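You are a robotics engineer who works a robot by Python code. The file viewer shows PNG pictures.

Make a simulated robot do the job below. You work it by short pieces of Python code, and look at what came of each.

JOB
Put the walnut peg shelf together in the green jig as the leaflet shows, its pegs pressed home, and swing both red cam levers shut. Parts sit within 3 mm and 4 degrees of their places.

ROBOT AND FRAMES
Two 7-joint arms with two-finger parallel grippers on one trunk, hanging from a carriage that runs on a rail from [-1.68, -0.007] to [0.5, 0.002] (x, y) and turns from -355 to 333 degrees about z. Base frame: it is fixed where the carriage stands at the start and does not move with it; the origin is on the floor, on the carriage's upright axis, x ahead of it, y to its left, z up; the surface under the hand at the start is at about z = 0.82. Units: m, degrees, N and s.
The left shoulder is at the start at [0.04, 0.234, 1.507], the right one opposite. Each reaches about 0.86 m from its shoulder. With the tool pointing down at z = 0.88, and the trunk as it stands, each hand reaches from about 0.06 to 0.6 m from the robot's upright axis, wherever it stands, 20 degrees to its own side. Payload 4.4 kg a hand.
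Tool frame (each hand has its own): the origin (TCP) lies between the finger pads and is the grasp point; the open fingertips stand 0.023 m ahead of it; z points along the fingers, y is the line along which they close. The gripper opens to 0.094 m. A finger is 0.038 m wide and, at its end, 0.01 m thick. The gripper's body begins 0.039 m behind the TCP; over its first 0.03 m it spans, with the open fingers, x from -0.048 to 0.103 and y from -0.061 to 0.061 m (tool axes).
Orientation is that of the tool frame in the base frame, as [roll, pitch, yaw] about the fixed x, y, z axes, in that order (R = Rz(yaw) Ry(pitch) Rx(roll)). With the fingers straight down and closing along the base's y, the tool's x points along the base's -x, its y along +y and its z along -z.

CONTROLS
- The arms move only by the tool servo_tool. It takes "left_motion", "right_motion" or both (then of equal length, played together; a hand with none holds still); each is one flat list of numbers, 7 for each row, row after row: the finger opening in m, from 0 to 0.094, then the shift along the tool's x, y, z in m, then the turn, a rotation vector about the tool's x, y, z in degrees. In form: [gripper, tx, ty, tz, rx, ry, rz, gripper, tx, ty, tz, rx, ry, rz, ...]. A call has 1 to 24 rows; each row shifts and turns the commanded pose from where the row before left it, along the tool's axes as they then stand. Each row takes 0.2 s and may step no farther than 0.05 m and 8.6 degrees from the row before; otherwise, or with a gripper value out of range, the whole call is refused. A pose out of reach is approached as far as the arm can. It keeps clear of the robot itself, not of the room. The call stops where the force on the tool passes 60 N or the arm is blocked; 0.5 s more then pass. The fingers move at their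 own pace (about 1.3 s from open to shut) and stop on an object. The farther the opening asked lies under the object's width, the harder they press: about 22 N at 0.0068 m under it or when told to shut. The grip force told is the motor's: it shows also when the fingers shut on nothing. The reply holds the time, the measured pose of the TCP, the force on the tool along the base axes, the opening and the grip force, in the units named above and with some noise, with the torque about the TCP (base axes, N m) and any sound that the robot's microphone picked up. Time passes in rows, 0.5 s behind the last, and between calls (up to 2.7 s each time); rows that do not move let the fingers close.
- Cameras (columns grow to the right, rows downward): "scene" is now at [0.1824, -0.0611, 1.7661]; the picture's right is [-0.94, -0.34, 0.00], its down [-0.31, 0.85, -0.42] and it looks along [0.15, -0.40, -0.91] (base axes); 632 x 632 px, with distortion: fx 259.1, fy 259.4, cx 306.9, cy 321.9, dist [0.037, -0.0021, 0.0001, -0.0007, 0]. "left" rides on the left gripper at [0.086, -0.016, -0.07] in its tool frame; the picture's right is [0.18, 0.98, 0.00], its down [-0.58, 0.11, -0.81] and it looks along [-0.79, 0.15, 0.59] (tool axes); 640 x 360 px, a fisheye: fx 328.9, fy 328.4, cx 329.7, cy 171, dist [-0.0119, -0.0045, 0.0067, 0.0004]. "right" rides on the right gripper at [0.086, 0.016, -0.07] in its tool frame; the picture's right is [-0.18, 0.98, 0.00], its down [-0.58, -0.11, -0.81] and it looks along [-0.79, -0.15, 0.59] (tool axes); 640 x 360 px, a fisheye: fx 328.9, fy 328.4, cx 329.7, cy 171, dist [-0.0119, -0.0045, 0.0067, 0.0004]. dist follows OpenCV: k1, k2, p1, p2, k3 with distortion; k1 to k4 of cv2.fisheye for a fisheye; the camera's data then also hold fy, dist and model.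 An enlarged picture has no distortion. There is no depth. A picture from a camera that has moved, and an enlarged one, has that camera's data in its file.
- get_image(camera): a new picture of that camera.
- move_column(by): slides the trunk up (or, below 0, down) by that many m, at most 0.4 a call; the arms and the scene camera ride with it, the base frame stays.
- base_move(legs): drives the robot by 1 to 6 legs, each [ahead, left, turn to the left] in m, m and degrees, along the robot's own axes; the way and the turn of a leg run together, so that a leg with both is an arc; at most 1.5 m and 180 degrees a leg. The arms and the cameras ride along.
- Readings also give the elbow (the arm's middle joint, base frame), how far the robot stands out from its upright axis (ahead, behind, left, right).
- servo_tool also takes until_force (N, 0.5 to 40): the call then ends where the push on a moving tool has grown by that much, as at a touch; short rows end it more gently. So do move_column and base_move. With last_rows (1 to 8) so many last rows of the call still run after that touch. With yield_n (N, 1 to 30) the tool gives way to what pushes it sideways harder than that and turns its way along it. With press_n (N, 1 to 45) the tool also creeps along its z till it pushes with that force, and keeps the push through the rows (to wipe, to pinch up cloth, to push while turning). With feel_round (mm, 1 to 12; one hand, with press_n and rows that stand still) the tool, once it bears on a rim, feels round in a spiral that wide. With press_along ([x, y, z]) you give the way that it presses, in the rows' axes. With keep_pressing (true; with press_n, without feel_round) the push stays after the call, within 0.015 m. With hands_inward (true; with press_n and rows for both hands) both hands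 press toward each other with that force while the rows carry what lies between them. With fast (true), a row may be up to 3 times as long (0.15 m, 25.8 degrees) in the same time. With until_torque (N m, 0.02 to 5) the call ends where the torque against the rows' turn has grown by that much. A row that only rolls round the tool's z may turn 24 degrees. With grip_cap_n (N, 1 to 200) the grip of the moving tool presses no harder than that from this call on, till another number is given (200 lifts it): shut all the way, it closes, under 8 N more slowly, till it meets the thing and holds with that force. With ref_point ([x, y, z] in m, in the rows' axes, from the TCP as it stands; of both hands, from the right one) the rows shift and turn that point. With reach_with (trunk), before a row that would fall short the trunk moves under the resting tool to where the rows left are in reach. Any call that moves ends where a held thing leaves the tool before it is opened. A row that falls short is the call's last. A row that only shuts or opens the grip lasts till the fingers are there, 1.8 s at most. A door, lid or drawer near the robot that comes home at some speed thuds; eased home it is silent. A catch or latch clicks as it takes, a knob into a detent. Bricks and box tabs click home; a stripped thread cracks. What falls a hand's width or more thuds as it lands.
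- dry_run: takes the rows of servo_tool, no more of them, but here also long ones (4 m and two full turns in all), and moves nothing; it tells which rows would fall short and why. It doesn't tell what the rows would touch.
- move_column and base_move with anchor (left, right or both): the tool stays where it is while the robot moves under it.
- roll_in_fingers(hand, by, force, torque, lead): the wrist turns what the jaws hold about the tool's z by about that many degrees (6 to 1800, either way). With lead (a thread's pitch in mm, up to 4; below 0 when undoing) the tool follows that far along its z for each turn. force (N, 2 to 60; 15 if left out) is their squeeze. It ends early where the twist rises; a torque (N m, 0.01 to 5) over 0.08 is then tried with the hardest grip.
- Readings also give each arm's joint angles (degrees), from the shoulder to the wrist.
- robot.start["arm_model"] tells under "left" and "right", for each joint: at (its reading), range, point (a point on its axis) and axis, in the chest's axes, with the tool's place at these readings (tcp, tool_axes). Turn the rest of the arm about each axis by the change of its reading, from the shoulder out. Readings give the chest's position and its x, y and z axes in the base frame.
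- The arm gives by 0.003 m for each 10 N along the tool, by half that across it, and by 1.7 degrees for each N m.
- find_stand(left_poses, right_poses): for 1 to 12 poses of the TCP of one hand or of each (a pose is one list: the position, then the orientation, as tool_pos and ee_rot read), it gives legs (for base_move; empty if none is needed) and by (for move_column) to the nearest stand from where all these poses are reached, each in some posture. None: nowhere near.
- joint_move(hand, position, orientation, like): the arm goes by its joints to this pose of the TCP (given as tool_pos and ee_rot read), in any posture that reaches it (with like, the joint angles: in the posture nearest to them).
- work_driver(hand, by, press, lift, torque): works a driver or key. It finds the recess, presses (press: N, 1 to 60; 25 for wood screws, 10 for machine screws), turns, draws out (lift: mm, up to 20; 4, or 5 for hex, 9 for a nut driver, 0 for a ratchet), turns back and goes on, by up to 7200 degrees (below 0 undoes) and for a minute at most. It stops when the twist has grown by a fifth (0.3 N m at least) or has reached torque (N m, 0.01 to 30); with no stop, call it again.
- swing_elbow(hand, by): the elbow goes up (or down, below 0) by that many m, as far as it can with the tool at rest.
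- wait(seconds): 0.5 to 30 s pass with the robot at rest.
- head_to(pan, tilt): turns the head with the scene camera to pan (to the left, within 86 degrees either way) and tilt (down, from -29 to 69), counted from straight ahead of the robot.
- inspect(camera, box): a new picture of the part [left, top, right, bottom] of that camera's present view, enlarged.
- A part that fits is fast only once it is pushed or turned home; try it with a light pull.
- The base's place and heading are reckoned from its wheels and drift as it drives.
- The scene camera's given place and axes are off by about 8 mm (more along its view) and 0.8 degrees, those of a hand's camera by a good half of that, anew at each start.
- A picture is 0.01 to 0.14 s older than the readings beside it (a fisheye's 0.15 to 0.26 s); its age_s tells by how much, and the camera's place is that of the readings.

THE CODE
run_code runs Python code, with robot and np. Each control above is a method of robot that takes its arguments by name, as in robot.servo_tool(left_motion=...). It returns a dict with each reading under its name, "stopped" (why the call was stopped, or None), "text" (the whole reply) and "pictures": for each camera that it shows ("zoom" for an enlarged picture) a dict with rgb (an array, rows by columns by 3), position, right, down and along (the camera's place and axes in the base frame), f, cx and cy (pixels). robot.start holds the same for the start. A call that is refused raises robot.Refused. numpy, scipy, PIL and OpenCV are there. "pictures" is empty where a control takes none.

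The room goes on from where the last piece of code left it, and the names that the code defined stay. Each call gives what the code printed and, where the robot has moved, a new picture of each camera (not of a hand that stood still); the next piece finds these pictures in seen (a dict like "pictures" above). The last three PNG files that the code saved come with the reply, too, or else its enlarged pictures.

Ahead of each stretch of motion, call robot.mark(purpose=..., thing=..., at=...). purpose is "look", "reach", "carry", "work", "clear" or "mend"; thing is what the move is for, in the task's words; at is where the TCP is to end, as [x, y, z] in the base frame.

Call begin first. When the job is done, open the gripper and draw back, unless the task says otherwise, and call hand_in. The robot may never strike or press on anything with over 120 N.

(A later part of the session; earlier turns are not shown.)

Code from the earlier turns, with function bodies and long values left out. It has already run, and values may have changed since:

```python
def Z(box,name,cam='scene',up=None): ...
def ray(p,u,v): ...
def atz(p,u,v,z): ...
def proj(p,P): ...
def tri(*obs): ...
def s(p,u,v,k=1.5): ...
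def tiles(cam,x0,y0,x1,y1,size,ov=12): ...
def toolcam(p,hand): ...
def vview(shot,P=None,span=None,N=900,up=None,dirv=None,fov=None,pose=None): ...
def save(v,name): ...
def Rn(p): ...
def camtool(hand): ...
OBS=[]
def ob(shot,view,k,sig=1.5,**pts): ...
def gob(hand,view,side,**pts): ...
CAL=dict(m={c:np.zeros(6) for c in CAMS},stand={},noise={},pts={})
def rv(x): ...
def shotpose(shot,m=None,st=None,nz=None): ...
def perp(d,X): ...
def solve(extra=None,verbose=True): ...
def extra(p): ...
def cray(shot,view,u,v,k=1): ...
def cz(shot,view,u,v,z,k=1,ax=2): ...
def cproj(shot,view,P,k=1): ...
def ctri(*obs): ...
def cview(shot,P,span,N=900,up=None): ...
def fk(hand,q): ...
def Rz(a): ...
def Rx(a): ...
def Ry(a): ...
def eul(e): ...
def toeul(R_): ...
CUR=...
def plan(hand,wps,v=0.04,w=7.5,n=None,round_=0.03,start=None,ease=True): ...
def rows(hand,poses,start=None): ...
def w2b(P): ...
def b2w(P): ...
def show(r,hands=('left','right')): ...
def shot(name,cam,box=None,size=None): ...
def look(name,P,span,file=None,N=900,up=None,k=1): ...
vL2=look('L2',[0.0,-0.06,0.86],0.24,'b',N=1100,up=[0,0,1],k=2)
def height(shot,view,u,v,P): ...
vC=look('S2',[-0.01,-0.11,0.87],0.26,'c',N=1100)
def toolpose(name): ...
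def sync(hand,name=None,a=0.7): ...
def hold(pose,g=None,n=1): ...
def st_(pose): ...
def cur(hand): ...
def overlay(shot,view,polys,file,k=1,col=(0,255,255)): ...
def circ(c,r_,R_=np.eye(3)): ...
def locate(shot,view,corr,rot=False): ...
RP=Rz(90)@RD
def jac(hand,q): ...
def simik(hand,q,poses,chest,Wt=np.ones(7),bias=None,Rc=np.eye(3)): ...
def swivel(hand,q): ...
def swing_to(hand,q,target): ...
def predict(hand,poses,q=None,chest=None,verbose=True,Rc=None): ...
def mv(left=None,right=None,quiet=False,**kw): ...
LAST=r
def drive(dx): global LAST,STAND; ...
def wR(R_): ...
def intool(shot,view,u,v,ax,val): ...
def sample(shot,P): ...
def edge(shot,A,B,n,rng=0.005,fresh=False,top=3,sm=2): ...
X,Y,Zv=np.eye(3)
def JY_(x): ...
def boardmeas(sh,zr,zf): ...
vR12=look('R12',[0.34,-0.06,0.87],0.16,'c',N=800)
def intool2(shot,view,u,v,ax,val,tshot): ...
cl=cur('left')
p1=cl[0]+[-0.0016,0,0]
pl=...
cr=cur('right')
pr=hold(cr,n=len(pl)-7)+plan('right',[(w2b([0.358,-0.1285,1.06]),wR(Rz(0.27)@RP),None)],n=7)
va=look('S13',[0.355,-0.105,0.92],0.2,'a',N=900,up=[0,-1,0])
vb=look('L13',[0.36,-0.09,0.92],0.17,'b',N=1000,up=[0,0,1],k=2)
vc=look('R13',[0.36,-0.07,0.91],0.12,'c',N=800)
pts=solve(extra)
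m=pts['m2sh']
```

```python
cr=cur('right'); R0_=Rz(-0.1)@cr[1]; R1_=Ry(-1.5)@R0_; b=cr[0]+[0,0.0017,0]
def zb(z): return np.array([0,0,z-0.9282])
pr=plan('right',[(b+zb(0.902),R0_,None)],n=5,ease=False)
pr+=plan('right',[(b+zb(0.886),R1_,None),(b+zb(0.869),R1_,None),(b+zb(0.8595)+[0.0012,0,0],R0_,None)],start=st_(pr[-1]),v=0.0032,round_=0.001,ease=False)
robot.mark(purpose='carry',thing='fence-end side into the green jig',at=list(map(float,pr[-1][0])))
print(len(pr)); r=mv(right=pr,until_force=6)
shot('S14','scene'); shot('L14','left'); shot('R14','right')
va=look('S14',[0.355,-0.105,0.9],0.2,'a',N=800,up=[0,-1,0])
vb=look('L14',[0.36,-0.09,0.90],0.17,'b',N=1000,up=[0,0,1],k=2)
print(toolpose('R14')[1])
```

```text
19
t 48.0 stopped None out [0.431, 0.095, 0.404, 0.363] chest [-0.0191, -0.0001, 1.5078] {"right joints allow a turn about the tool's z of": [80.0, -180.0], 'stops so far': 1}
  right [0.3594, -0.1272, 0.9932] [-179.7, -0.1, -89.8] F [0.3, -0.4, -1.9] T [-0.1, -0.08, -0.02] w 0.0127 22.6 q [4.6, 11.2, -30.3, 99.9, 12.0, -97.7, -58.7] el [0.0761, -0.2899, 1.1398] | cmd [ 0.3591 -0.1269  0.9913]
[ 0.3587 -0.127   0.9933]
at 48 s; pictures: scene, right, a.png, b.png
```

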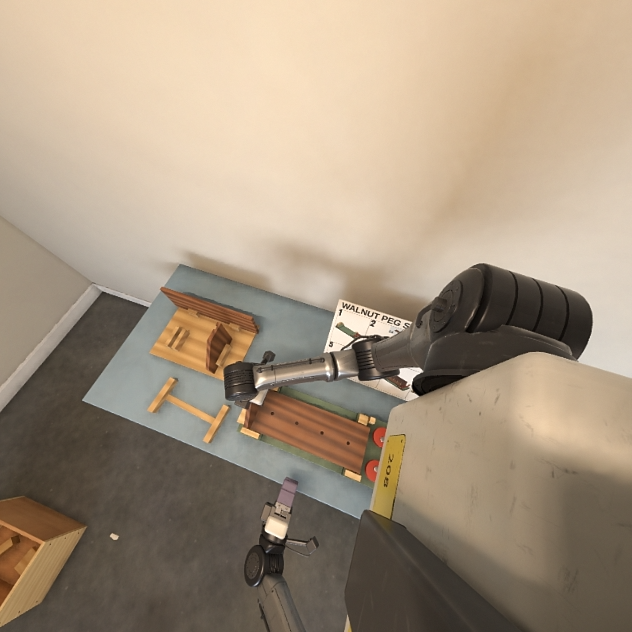

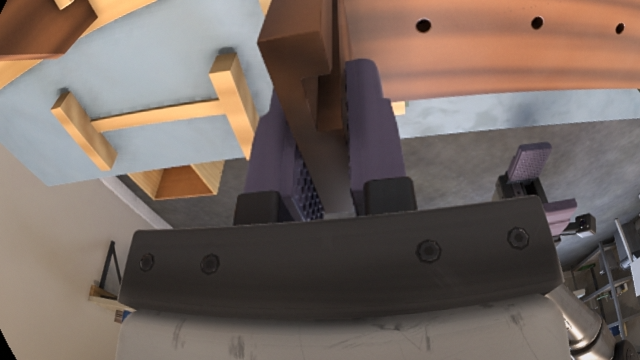

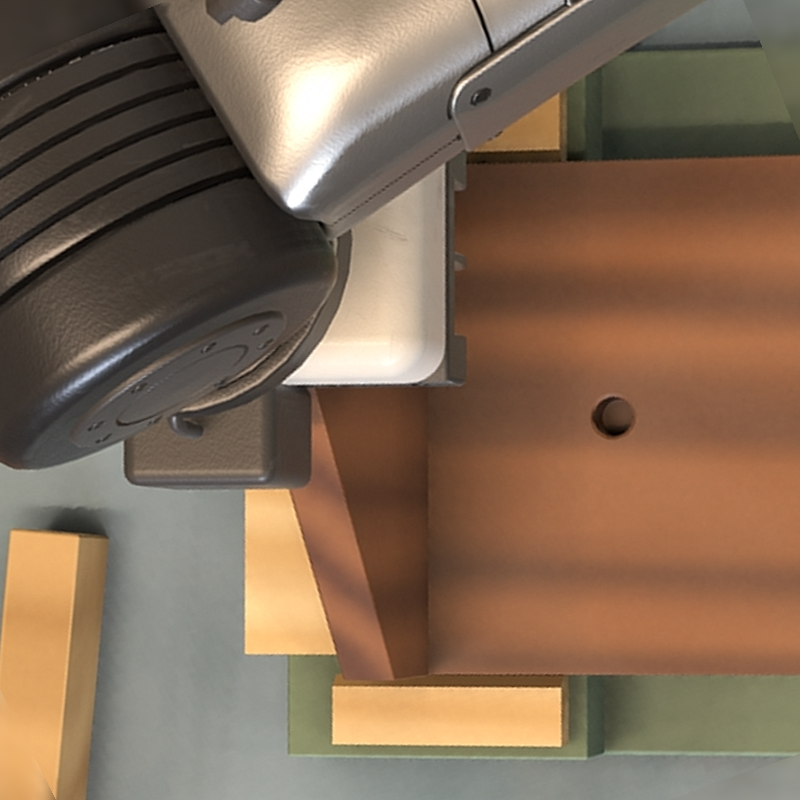

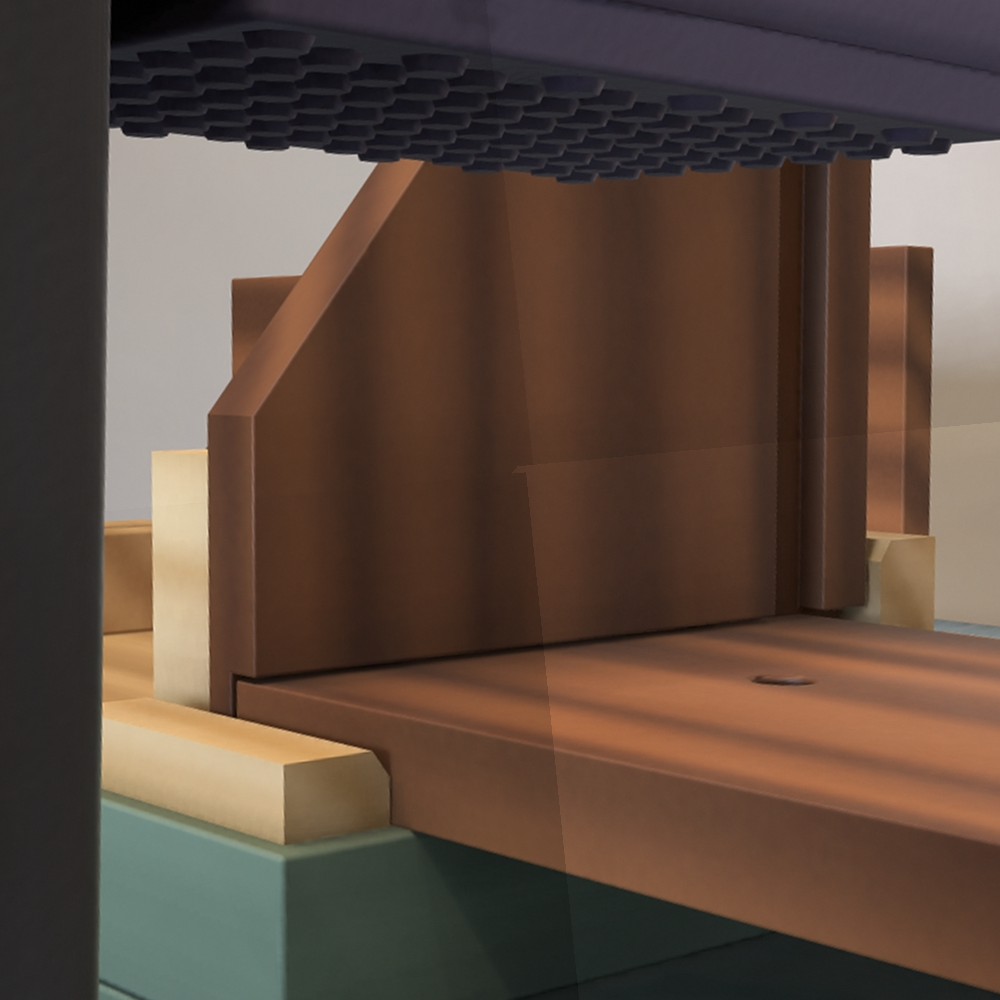

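```python
cr=cur('right')
pr=[(cr[0]+[0.0001*i,0,-0.001*i],cr[1],0.0) for i in (1,2,3,3)]
r=mv(right=pr,until_force=4)
shot('L15','left'); shot('R15','right')
vb=look('L15',[0.36,-0.04,0.88],0.06,'b',N=700,up=[0,0,1])
print(toolpose('R15')[1])
```

```text
t 49.2 stopped stopped in row 4 (right hand): the force on the tool changed by as much as was asked; the commanded pose now lies on the row's line, as far along as the tool got out [0.432, 0.095, 0.404, 0.363] chest [-0.0191, -0.0001, 1.5078] {"right joints allow a turn about the tool's z of": [80.0, -180.0], 'stops so far': 1, 'stopped in row 4 (right hand)': "the force on the tool changed by as much as was asked; the commanded pose now lies on the row's line, as far along as the tool got"}
  right [0.3604, -0.1268, 0.9924] [180.0, 0.1, -89.7] F [-0.6, 0.3, 0.0] T [0.0, -0.01, 0.03] w 0.0127 22.3 q [4.7, 11.2, -30.3, 99.6, 12.2, -97.7, -58.8] el [0.0789, -0.2923, 1.1391] | cmd [ 0.3604 -0.1268  0.9924]
[ 0.3604 -0.1272  0.9918]
at 49 s; pictures: scene, b.png
```

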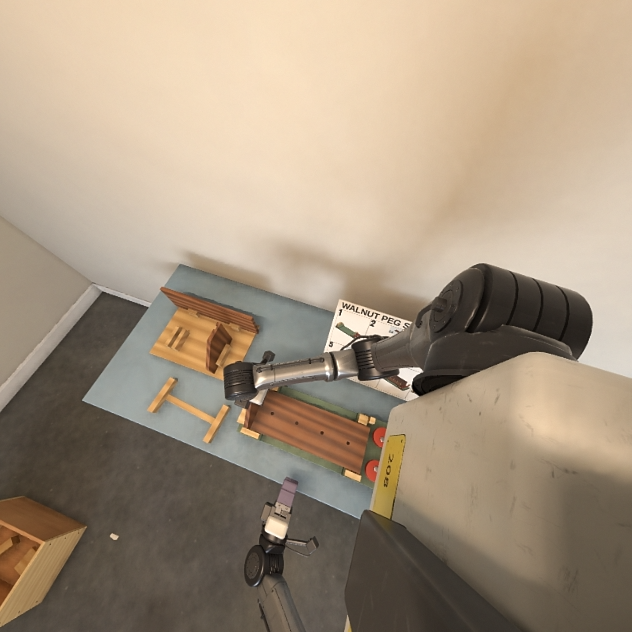

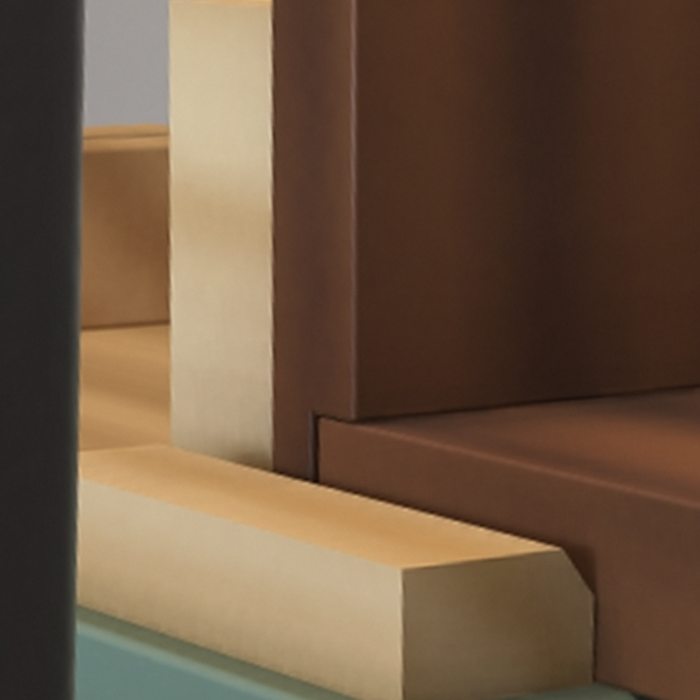

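```python
print(pts['sNtf'],pts['sNtf2'],pts['sNbf'],pts['sNbr'])
cr=cur('right')
gN=np.array([(pts['sNtf'][0]+pts['sNtf2'][0])/2+0.0002,-0.245,0.961])
pr=hold(cr,0.04,1)
pr+=plan('right',[(cr[0]+[0,0,0.062],None,0.04),(w2b([gN[0],gN[1],1.04]),wR(Rz(0.27)@RP),0.044),(w2b(gN),None,None)],start=st_(pr[-1]),v=0.03,round_=0.02)
predict('right',pr); print(np.array([x[0] for x in pr]))
robot.mark(purpose='reach',thing='lever-end side in the rack',at=list(map(float,w2b(gN))))
r=mv(right=pr)
shot('S16','scene'); shot('L16','left'); shot('R16','right')
va=look('S16',[0.355,-0.105,0.93],0.22,'a',N=800,up=[0,-1,0])
vb=look('L16',[0.36,-0.09,0.92],0.19,'b',N=900,up=[0,0,1],k=2)
vc=look('R16',gN+[0,-0.02,0.013],0.09,'c',N=800)
```

```text
[ 0.5633 -0.2282  0.9745] [ 0.5758 -0.2284  0.9744] [ 0.5634 -0.1556  0.8287] [ 0.5643 -0.2984  0.8287]
right elbow ymin -0.310 zmin 1.141 end [ 0.2612 -0.284   1.2238] q [ 36.   9. -23.  45.  21. -77. -81.] margin [ 71.  32. 117.  37. 142.   7.  91.] sw 25
[[ 0.3604 -0.1268  0.9924]
 [ 0.3604 -0.1268  1.0063]
 [ 0.3604 -0.1268  1.0342]
 [ 0.3687 -0.1315  1.0519]
 [ 0.3913 -0.1443  1.0523]
 [ 0.4156 -0.158   1.0506]
 [ 0.4398 -0.1717  1.0489]
 [ 0.464  -0.1854  1.0473]
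 [ 0.4883 -0.1991  1.0456]
 [ 0.5125 -0.2128  1.0439]
 [ 0.5367 -0.2265  1.0423]
 [ 0.5599 -0.2396  1.0395]
 [ 0.5698 -0.2452  1.0223]
 [ 0.5698 -0.2452  0.9945]
 [ 0.5698 -0.2452  0.9722]
 [ 0.5698 -0.2452  0.961 ]]
t 53.3 stopped None out [0.637, 0.095, 0.404, 0.359] chest [-0.0183, -0.0003, 1.5065] {"right joints allow a turn about the tool's z of": [280.0, -100.0], 'stops so far': 1}
  right [0.5694, -0.2447, 0.9601] [179.9, 0.1, -89.7] F [0.0, -0.2, 0.7] T [-0.01, -0.02, -0.01] w 0.0427 0.1 q [35.9, 9.8, -24.2, 45.4, 22.2, -77.4, -80.6] el [0.2605, -0.2865, 1.2248] | cmd [ 0.5698 -0.2452  0.961 ]
at 53 s; pictures: scene, right, a.png, b.png, c.png
```

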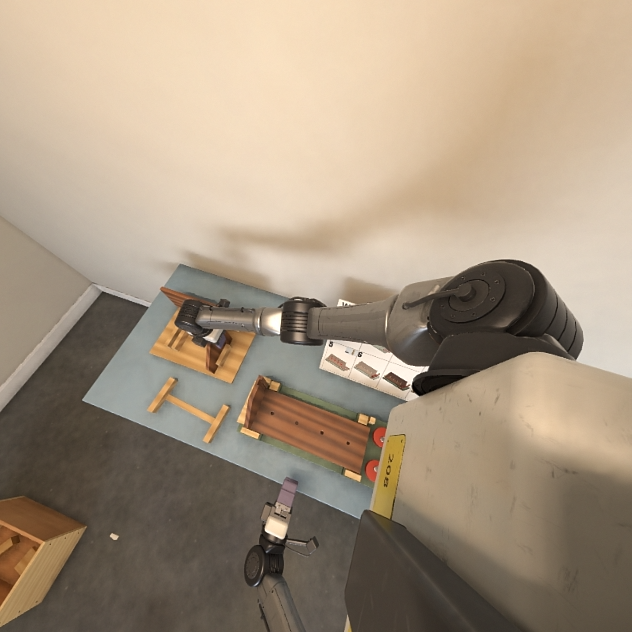

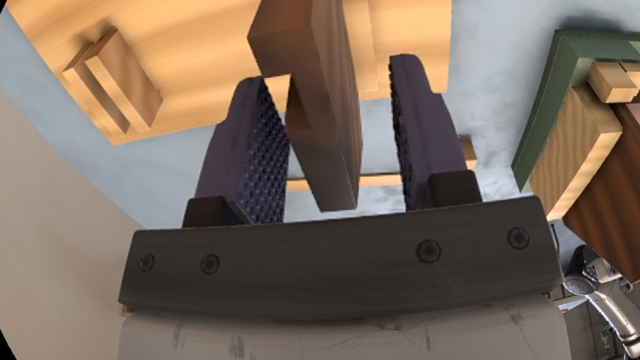

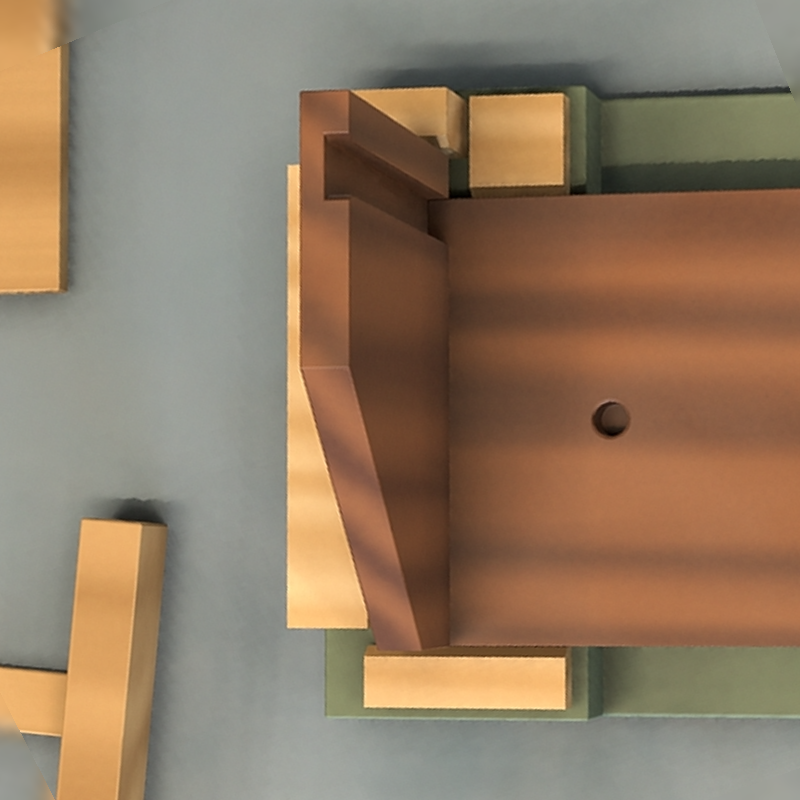

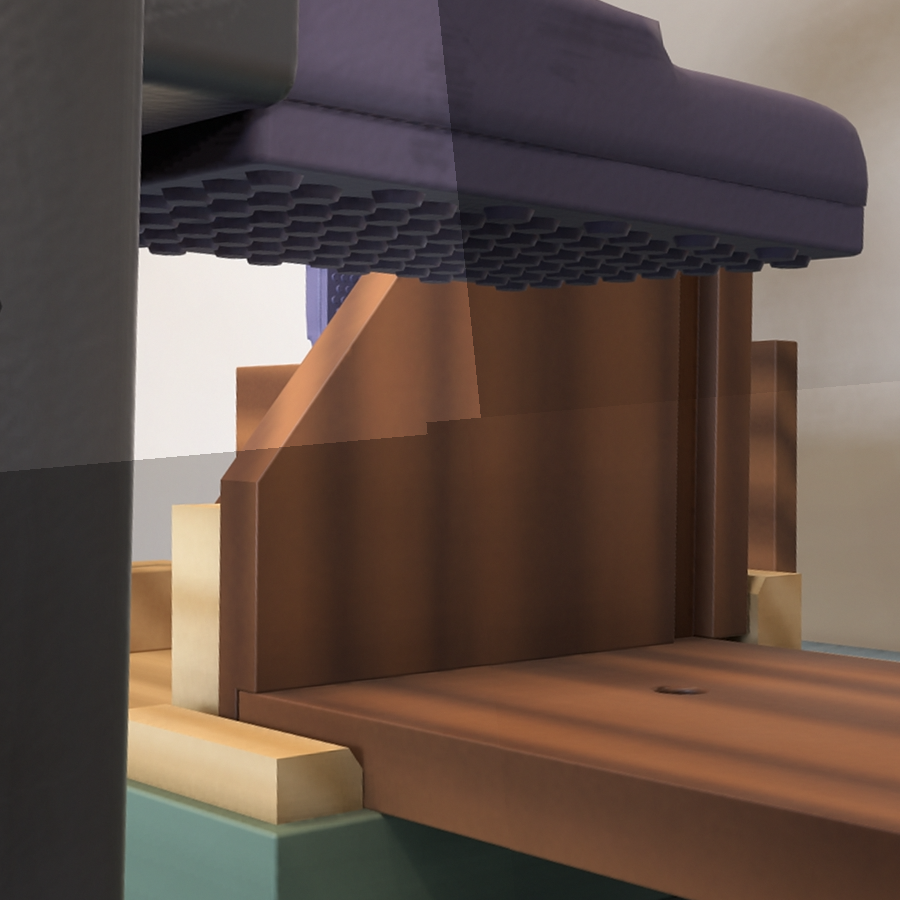

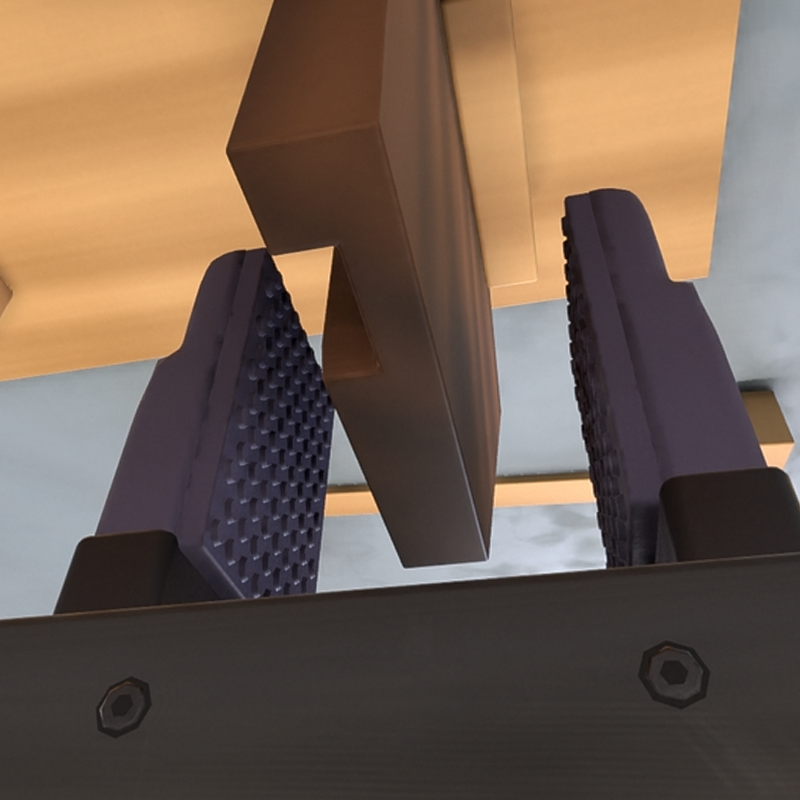

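```python
locate('S16',va,[(pts['fTOF'],(287,628)),(pts['fTOR'],(287.5,165)),(pts['rLo1'],(364,708)),(pts['rLo2'],(565,709)),(pts['jLF'],(326,717)),(pts['jLRi'],(586,86))])
FP={n:cz('S16',va,u,v,1.006) for n,(u,v) in dict(ro=(300,92),ri=(349,90),d1b=(325,134),d2b=(325,198),fo=(301,367),fi=(350,366)).items()}; print(FP, cz('S16',va,611,419,0.876))
print([intool('R16',vc,u,v,2,-0.014) for u,v in ((226,151),(379,124),(403,567),(489,561))])
def column(by):
    global LAST
    z0=LAST['chest position'][2]; r=robot.move_column(by=by); LAST=r
    for h in CUR: CUR[h]['p']=CUR[h]['p']+[0,0,r['chest position'][2]-z0]
    show(r); return r
cr=cur('right')
pr=hold(cr,0.0,2)
pr+=plan('right',[(cr[0]+[0,0,0.06],None,None),(cr[0]+[-0.03,0.03,0.095],None,None)],start=st_(pr[-1]),v=0.02,round_=0.015)
predict('right',pr)
robot.mark(purpose='carry',thing='lever-end side into the green jig',at=[-0.001,-0.128,0.992])
r=mv(right=pr)
assert r['stopped'] is None and 0.011<r['right_width']<0.014
r=column(0.11)
assert r['stopped'] is None and r['right_tool_pos'][2]>1.155
r=drive(-0.25)
shot('S17','scene',(130,300,370,500)); shot('L17','left'); shot('R17','right')
vS17=look('S17',[0.06,-0.1,0.87],0.42,'a',N=1100,up=[0,-1,0],k=2)
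vR17=look('R17',np.array(r['right_tool_pos'])+[0,-0.02,0.013],0.09,'b',N=800)
```

```text
S16 shift mm [ 0.432   0.0551 -0.6438] deg [ 0.0011 -0.0014 -0.0002] px [ 0.1 -0.3  0.4  0.   0.1 -0.3  0.3  0.1 -0.6  0.5 -0.3 -0. ]
{'ro': array([ 0.364 , -0.1788,  1.006 ]), 'ri': array([ 0.3512, -0.1789,  1.006 ]), 'd1b': array([ 0.3574, -0.168 ,  1.006 ]), 'd2b': array([ 0.3573, -0.1517,  1.006 ]), 'fo': array([ 0.3632, -0.1092,  1.006 ]), 'fi': array([ 0.3505, -0.1093,  1.006 ])} [ 0.3052 -0.1017  0.876 ]
[array([ 0.0539, -0.0078, -0.014 ]), array([ 0.0537,  0.0049, -0.014 ]), array([-0.0155, -0.0078, -0.014 ]), array([-0.016 ,  0.0049, -0.014 ])]
right elbow ymin -0.308 zmin 1.201 end [ 0.2267 -0.3079  1.2008] q [ 30.  13. -24.  75.  22. -98. -72.] margin [ 96.  33. 123.  44. 141.  17.  92.] sw 27
t 56.4 stopped None out [0.608, 0.095, 0.404, 0.376] chest [-0.0183, -0.0002, 1.5066] {"right joints allow a turn about the tool's z of": [170.0, -120.0], 'stops so far': 1}
  right [0.5401, -0.215, 1.0542] [179.9, 0.0, -89.7] F [0.5, -0.2, -1.1] T [0.0, -0.01, 0.01] w 0.0131 21.9 q [29.2, 12.4, -22.6, 74.9, 21.5, -98.3, -72.4] el [0.2244, -0.3061, 1.204] | cmd [ 0.5398 -0.2152  1.056 ]
t 58.3 stopped None out [0.607, 0.095, 0.405, 0.377] chest [-0.0197, 0.0002, 1.6176] {'stops so far': 1}
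  left [0.1791, 0.0649, 1.0173] [-91.3, 0.3, -179.7] F [0.8, 0.0, 0.1] T [-0.02, 0.0, -0.02] w 0.0598 0.0 q [-12.2, 16.6, -30.5, 68.2, 117.9, -68.5, -43.8] el [-0.0275, 0.3245, 1.2544] | cmd [0.1785 0.0651 1.0189]
  right [0.539, -0.2147, 1.1631] [179.9, 0.1, -89.7] F [-0.3, 0.9, -0.8] T [-0.03, -0.03, 0.01] w 0.0131 21.9 q [29.3, 12.5, -22.7, 74.8, 21.6, -98.2, -72.4] el [0.2238, -0.3058, 1.3109] | cmd [ 0.5398 -0.2152  1.167 ]
t 60.4 stopped None out [0.608, 0.095, 0.405, 0.377] chest [-0.2695, -0.0018, 1.6162] {'stops so far': 1}
  left [-0.0708, 0.0633, 1.019] [-91.3, 0.3, -179.6] F [0.3, 0.1, 1.2] T [0.01, 0.02, 0.0] w 0.0598 0.0 q [-12.2, 16.6, -30.5, 68.3, 117.8, -68.4, -43.7] el [-0.2767, 0.324, 1.2571] | cmd [-0.0712  0.0628  1.0175]
  right [0.2897, -0.2167, 1.165] [179.9, 0.1, -89.8] F [-1.0, -0.3, -1.3] T [-0.01, 0.0, 0.01] w 0.0131 21.9 q [29.3, 12.5, -22.7, 74.8, 21.6, -98.3, -72.4] el [-0.0249, -0.3045, 1.3114] | cmd [ 0.2897 -0.218   1.1656]
at 60 s; pictures: scene, right, left, a.png, b.png
```

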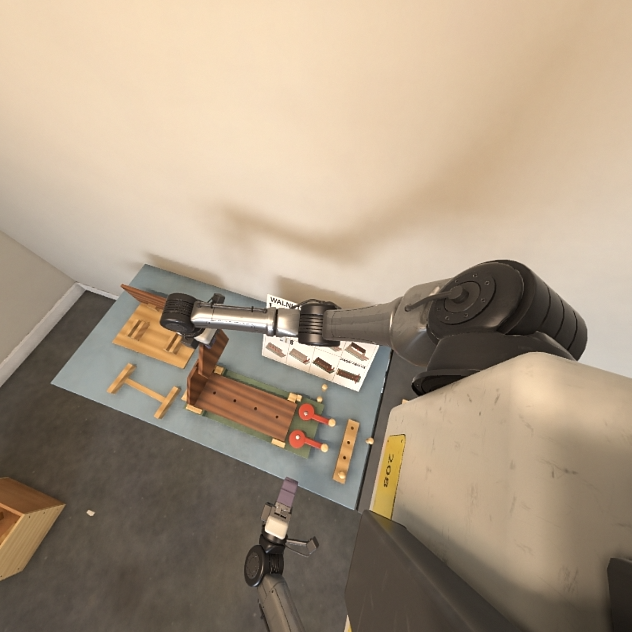

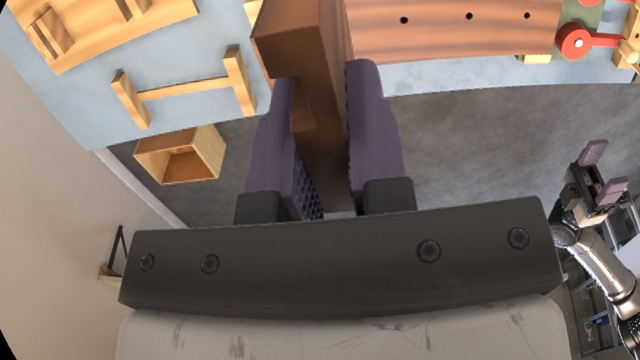

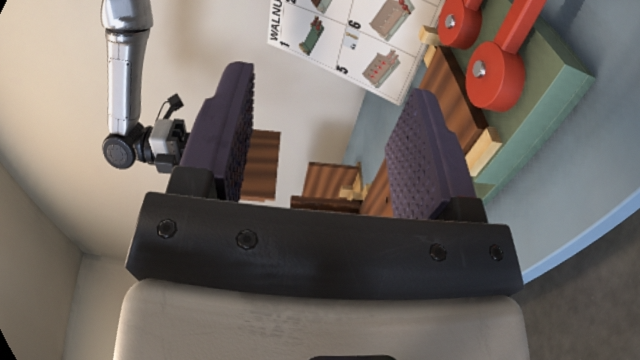

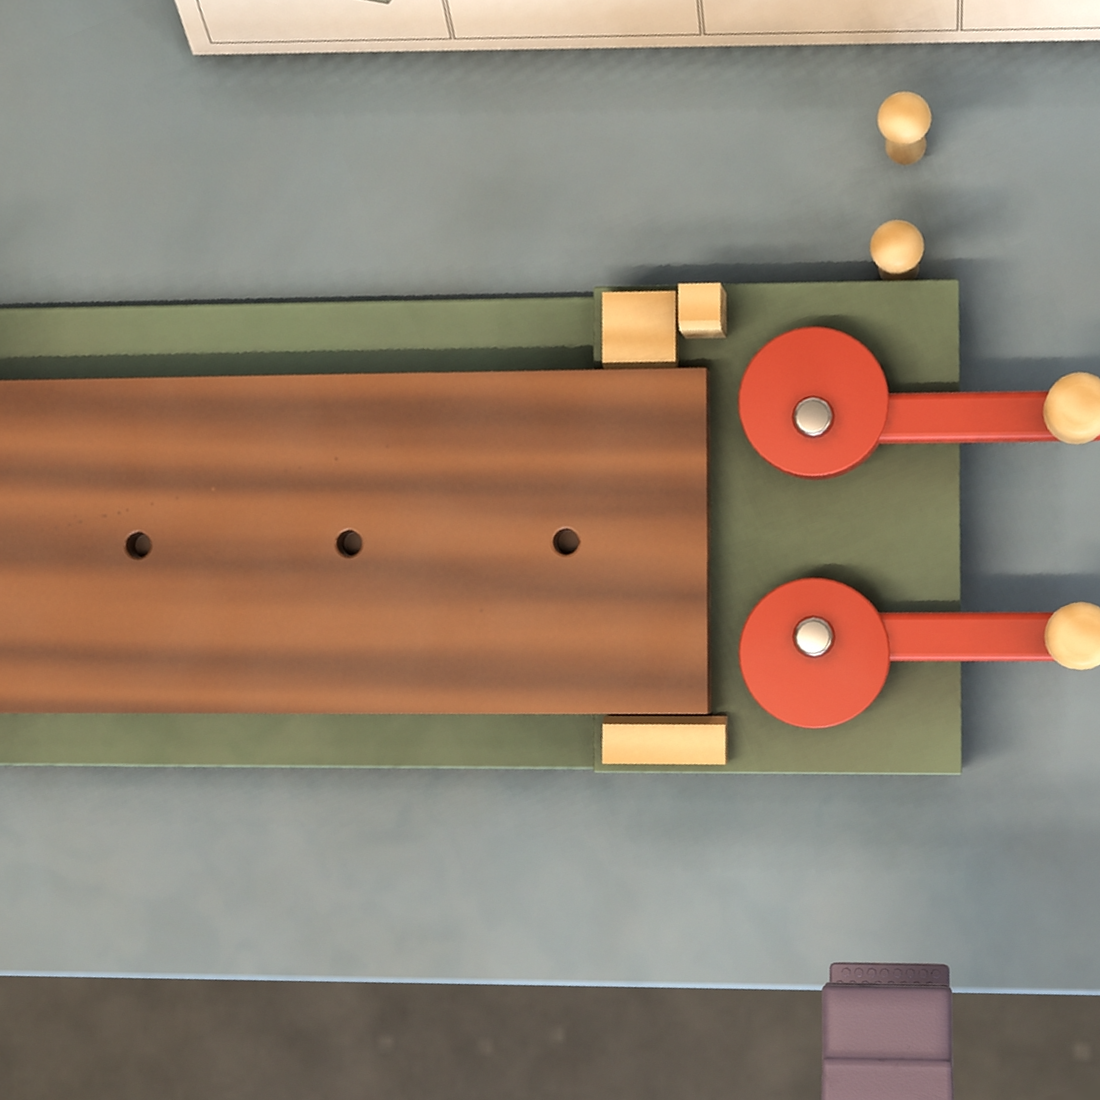

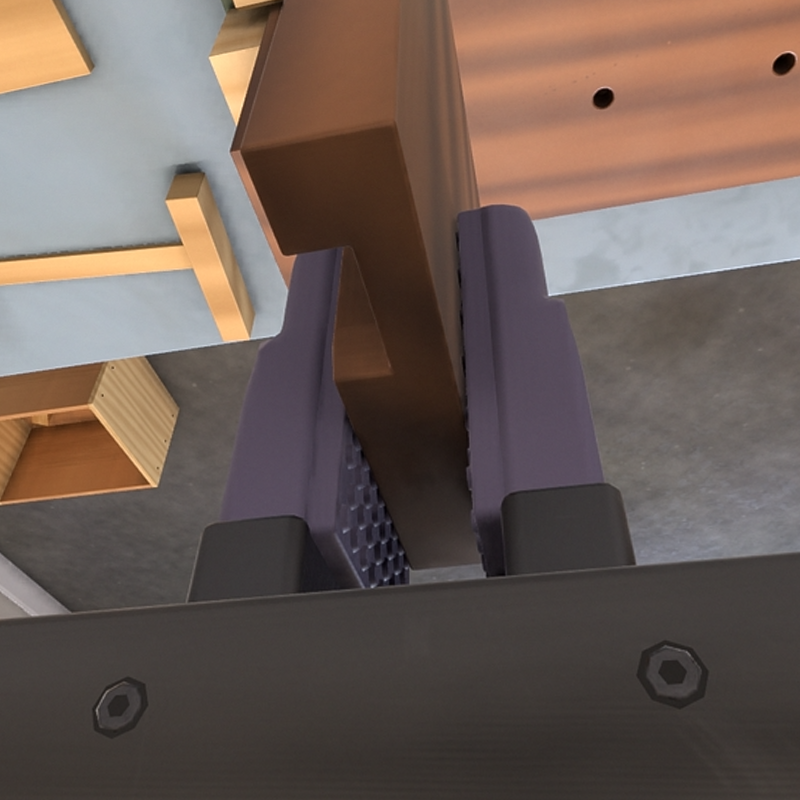

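```python
ob('S17',vS17,1,lfA=(192,53),lfc=(211,43),lfb1=(452,38),lfb2=(702,33),lfb3=(960,29),P3h=(905,118),P2h=(897,246),bR1=(603,293),pR1=(722,283),piv1=(813,416),piv2=(813.5,636.5),jRF=(961,773),jRFi=(595,771),rRo1=(602,764),rRo2=(726,765),jRR=(959,280))
ob('S2',vC,1,P2h=(949,237),jRR=(1026,329),jRF=(720,1057),piv1=(718,434),piv2=(578,758))
pts=solve(extra); print(pts['P2h'],pts['P3h'])
print('board end',[edge('S17',[0.0,y-0.01,0.876],[0.0,y+0.01,0.876],X,fresh=True,top=1) for y in (-0.155,-0.1,-0.05)])
print('cams',edge('S17',[-0.011,-0.158,0.882],[-0.011,-0.154,0.882],X,fresh=True,top=1),edge('S17',[-0.011,-0.063,0.882],[-0.011,-0.059,0.882],X,fresh=True,top=1))
print([cz('S17',vS17,u,v,0.876) for u,v in ((138,544.5),(349,542.5),(566,541))])
print([intool('R17',vR17,u,v,2,-0.014) for u,v in ((241,151),(395,122),(411,569))])
sync('right','R17'); sync('left','L17')
tg=w2b([-0.003,-0.1278,1.036])
pr=plan('right',[([0.09,-0.14,1.13],wR(Rz(0.27)@RP),None),(tg+[0,0,0.05],None,None),(tg,None,None)],v=0.035,round_=0.03)
predict('right',pr)
r=mv(right=pr)
shot('S18','scene'); shot('L18','left'); shot('R18','right')
va=look('S18',[-0.01,-0.09,0.89],0.2,'a',N=900,up=[0,-1,0])
vb=look('L18',[-0.01,-0.09,0.89],0.19,'b',N=1000,up=[0,0,1],k=2)
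vc=look('R18',[-0.02,-0.06,0.89],0.13,'c',N=800)
```

```text
scene [-1.7695  5.3077  8.6492] [ 0.0251 -0.5151 -0.0363] sd [0.8529 1.2848 1.3774] [0.0824 0.0494 0.0435]
left [ 0.4536  2.9428 -6.0318] [ 0.4933  0.2318 -0.0376] sd [0.2759 0.4074 0.6404] [0.0545 0.0643 0.0504]
right [-1.3638  1.8941  3.7094] [-0.2402 -0.1174  0.0105] sd [0.2508 0.413  0.5822] [0.0745 0.061  0.0426]
stands {0: array([0., 0., 0.]), 1: array([ 0.001 ,  0.0001, -0.0001]), 2: array([-0.0012,  0.0004, -0.0003]), 3: array([-0.0003, -0.0002,  0.0006]), 4: array([ 0.0006, -0.0005,  0.0005])} tp [0.0185 0.0476 0.0228]
rms 0.5227831248530127 0.3081776015755355
outl []
[-0.0709 -0.2116  0.8883] [-0.0738 -0.2601  0.8839]
board end [[(0.7, 11.6)], [(0.3, 12.4)], [(0.0, 12.7)]]
cams [(-11.9, 12.9)] [(-12.4, 13.3)]
[array([ 0.2216, -0.1023,  0.876 ]), array([ 0.1378, -0.1029,  0.876 ]), array([ 0.0537, -0.1034,  0.876 ])]
[array([ 0.0534, -0.0065, -0.014 ]), array([ 0.0533,  0.0063, -0.014 ]), array([-0.0166, -0.0065, -0.014 ])]
right elbow ymin -0.315 zmin 1.248 end [-0.269  -0.3113  1.25  ] q [-10.  14. -34. 103.   6. -86. -55.] margin [ 56.  36. 113.  33. 143.  12. 101.] sw 34
t 63.5 stopped None out [0.319, 0.095, 0.405, 0.385] chest [-0.27, -0.0018, 1.6166] {"right joints allow a turn about the tool's z of": [80.0, -200.0], 'stops so far': 1}
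  right [-0.0046, -0.1283, 1.0373] [179.9, 0.1, -89.8] F [0.0, 0.4, -0.7] T [-0.03, 0.0, -0.01] w 0.0131 22.7 q [-10.0, 14.7, -34.2, 102.7, 6.4, -86.2, -54.6] el [-0.2666, -0.313, 1.2496] | cmd [-0.0037 -0.1274  1.036 ]
at 64 s; pictures: scene, right, a.png, b.png, c.png
```

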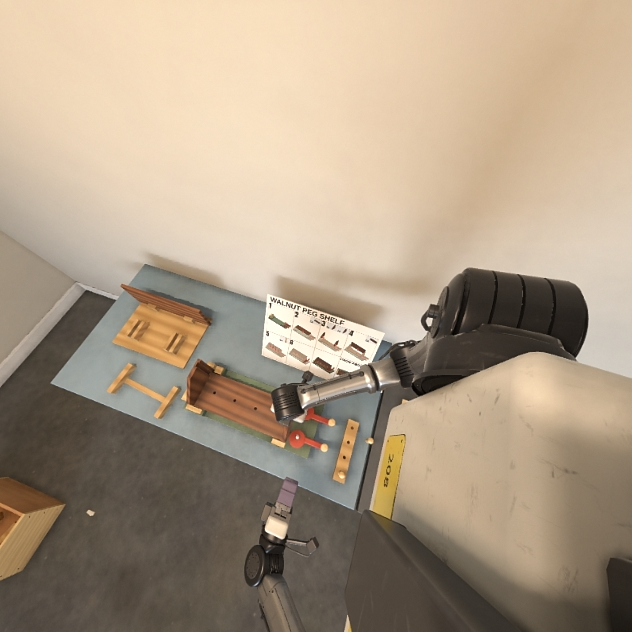

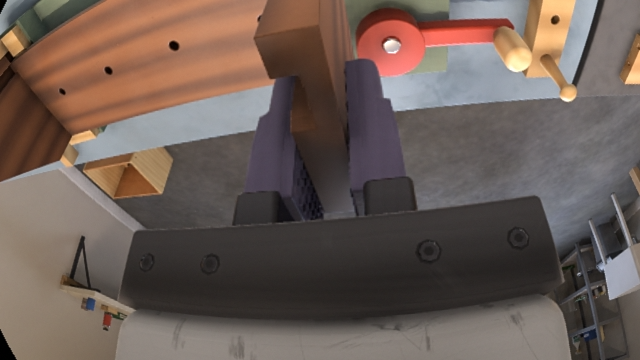

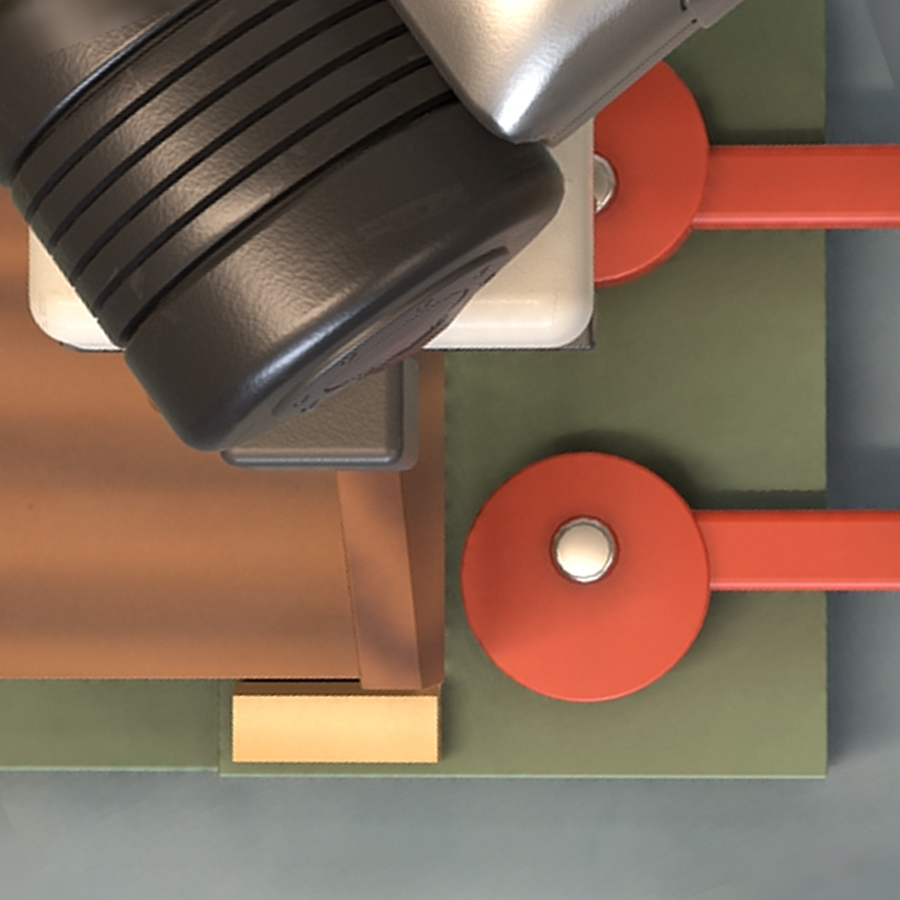

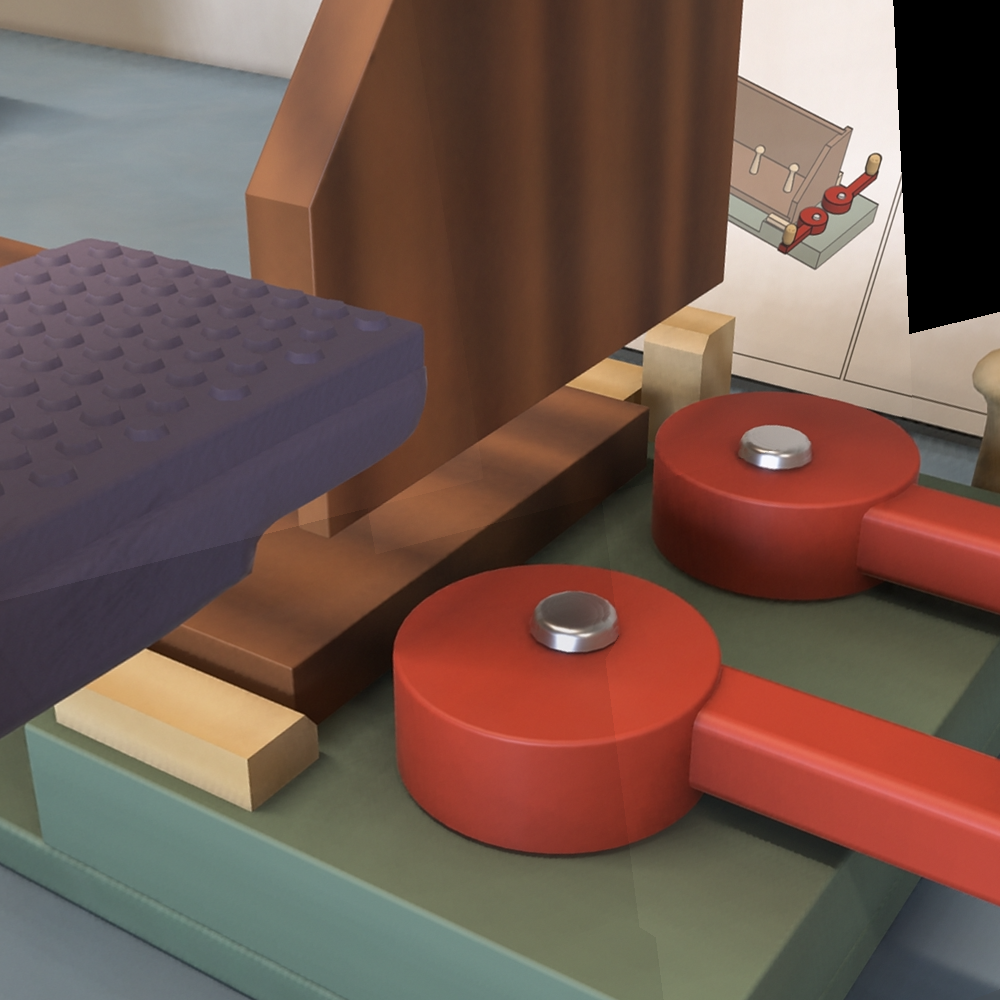

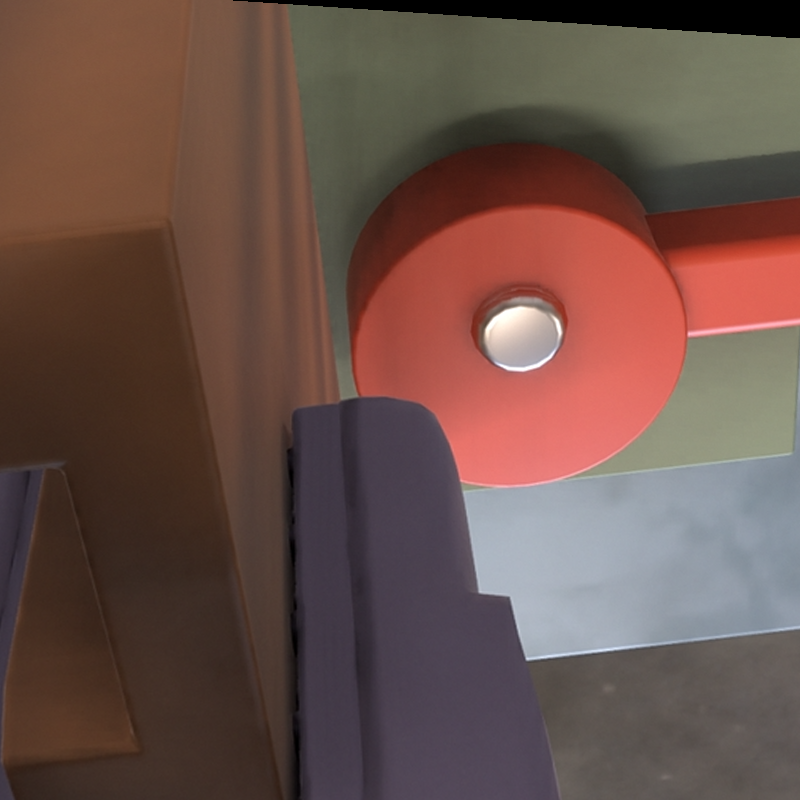

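```python
locate('S18',va,[(pts['piv2'],(585,550)),(pts['jRF'],(827,778)),(pts['jRFi'],(220,775)),(pts['rRo1'],(232,761)),(pts['rRo2'],(438,762))])
locate('L18',vb,[(pts['piv2'],(575,611)),(pts['piv1'],(776,438)),(pts['rRo2'],(247,759)),(pts['jRFi'],(26,726)),(pts['pR1'],(736,316)),(pts['lfb1'],(843,379))],rot=True)
F_,e=ctri(('S18',va,443,684),('L18',vb,331,537)); print('front bottom',F_,e)
print('knee',ctri(('S18',va,422,689),('L18',vb,310,207)),ctri(('S18',va,360,689),('L18',vb,246,194)))
Rr=cz('L18',vb,724,281,F_[1]-0.1434,ax=1); print('rear bottom',Rr)
print('board corners',cz('L18',vb,293,668,0.8758),cz('L18',vb,649,406,0.8758))
print('edge',[edge('S18',[F_[0],y-0.006,F_[2]],[F_[0],y+0.006,F_[2]],X,rng=0.002,fresh=True,top=1) for y in (-0.048,-0.075,-0.1)])
print(toolpose('R18'),CUR['right']['p'])
save(cview('S18',[-0.01,-0.05,0.89],0.08,400,[0,-1,0]),'a')
```

```text
S18 shift mm [-0.3075  0.4189 -0.8045] deg [-0.0017  0.0034  0.0178] px [-1.9 -0.3  1.3 -1.7  0.3 -0.8  1.1  1.5 -0.8  1.3]
L18 shift mm [-69.389  -34.3954 -20.4366] deg [ 1.3615 -9.3364 11.518 ] px [ -40.6   -6.    32.3    6.9  -27.7   -7.7   43.8    4.1   77.2   21.2 -105.7  -21.9]
front bottom [-0.0129 -0.0414  0.9034] [0.0044 0.0044]
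knee (array([-0.015 , -0.0443,  0.9608]), array([0.0076, 0.0076])) (array([-0.0014, -0.0434,  0.9624]), array([0.0064, 0.0064]))
rear bottom [ 0.0083 -0.1848  0.9055]
board corners [-0.0029 -0.0397  0.8758] [ 0.0247 -0.1722  0.8758]
edge [[(-11.1, 1.0)], [(-11.9, 0.6)], [(-12.0, 0.7)]]
(array([[ 0.0046, -1.    , -0.001 ],
       [-1.    , -0.0046,  0.0025],
       [-0.0025,  0.001 , -1.    ]]), array([-0.0041, -0.1283,  1.0369])) [-0.0037 -0.1274  1.036 ]
at 64 s; pictures: a.png
```

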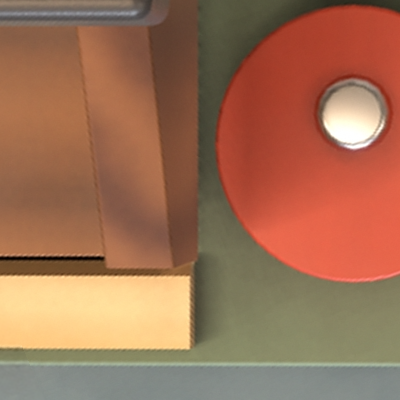

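```python
locate('L18',vb,[(pts['piv2'],(575,611)),(pts['piv1'],(776,438)),(pts['rRo2'],(247,759)),(pts['jRFi'],(26,726)),(pts['pR1'],(736,316))],rot=True)
print(cproj('L18',vb,pts['lfb2']))
F_,e=ctri(('S18',va,443,684),('L18',vb,331,537)); print('front bottom',F_,e)
print('knee',ctri(('S18',va,422,689),('L18',vb,310,207)),ctri(('S18',va,360,689),('L18',vb,246,194)))
Rr=cz('L18',vb,724,281,F_[1]-0.1434,ax=1); print('rear bottom',Rr)
print('board corners',cz('L18',vb,293,668,0.8758),cz('L18',vb,649,406,0.8758))
print('edge',[edge('S18',[F_[0],y-0.006,F_[2]],[F_[0],y+0.006,F_[2]],X,rng=0.002,top=1) for y in (-0.048,-0.075,-0.1)])
print('rail/post',cz('L18',vb,318,727,pts['rRo2'][0],ax=0),cz('L18',vb,702,354,pts['pR1'][0],ax=0))
```

```text
L18 shift mm [ 0.3433  0.7473 -0.6911] deg [ 0.0798  0.0034 -0.0781] px [ 0.2 -1.3  0.  -0.4 -0.6  2.   0.5 -1.3 -0.   1. ]
[[843.2128 382.304 ]]
front bottom [-0.0107 -0.0381  0.905 ] [0.0003 0.0003]
knee (array([-0.0104, -0.0382,  0.9602]), array([0., 0.])) (array([ 0.0023, -0.0382,  0.96  ]), array([0.0002, 0.0002]))
rear bottom [-0.01   -0.1815  0.9043]
board corners [-0.0009 -0.0382  0.8758] [ 0.0002 -0.1676  0.8758]
edge [[(-10.8, 3.8)], [(-10.7, 5.4)], [(-10.5, 4.2)]]
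rail/post [-0.0065 -0.0374  0.866 ] [-0.0056 -0.1818  0.8852]
at 64 s; pictures: none, as the robot has not moved
```

```python
cr=cur('right'); b=cr[0]+[0.0012,0.0001,0]; R0_=Rx(-0.2)@cr[1]
b=b+[0,0.00046,0]
pr=plan('right',[(b+[0,0,-0.012],R0_,None),(b+[0,0,-0.040],None,None)],v=0.004,round_=0.002,ease=False)
pr+=plan('right',[(b+[0,0,-0.0475],None,None)],start=st_(pr[-1]),n=5,ease=False)
r=mv(right=pr,until_force=4)
shot('S19','scene'); shot('L19','left'); shot('R19','right')
va=look('S19',[-0.01,-0.07,0.88],0.14,'a',N=700,up=[0,-1,0])
vb=look('L19',[-0.01,-0.09,0.89],0.19,'b',N=1000,up=[0,0,1],k=2)
print(toolpose('R19')[1])
```

```text
t 67.6 stopped stopped in row 16 (right hand): the force on the tool changed by as much as was asked; the commanded pose now lies on the row's line, as far along as the tool got out [0.321, 0.094, 0.404, 0.38] chest [-0.27, -0.0018, 1.6166] {"right joints allow a turn about the tool's z of": [90.0, -200.0], 'stops so far': 1, 'stopped in row 16 (right hand)': "the force on the tool changed by as much as was asked; the commanded pose now lies on the row's line, as far along as the tool got"}
  right [-0.0014, -0.1266, 0.9909] [179.9, 0.1, -89.8] F [1.0, 0.5, -0.1] T [0.01, 0.01, 0.0] w 0.0131 21.9 q [-8.5, 13.4, -34.9, 93.1, 6.2, -78.5, -55.0] el [-0.2582, -0.3046, 1.2471] | cmd [-0.0014 -0.1266  0.9909]
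[-0.0014 -0.1272  0.9908]
at 68 s; pictures: scene, right, a.png, b.png
```

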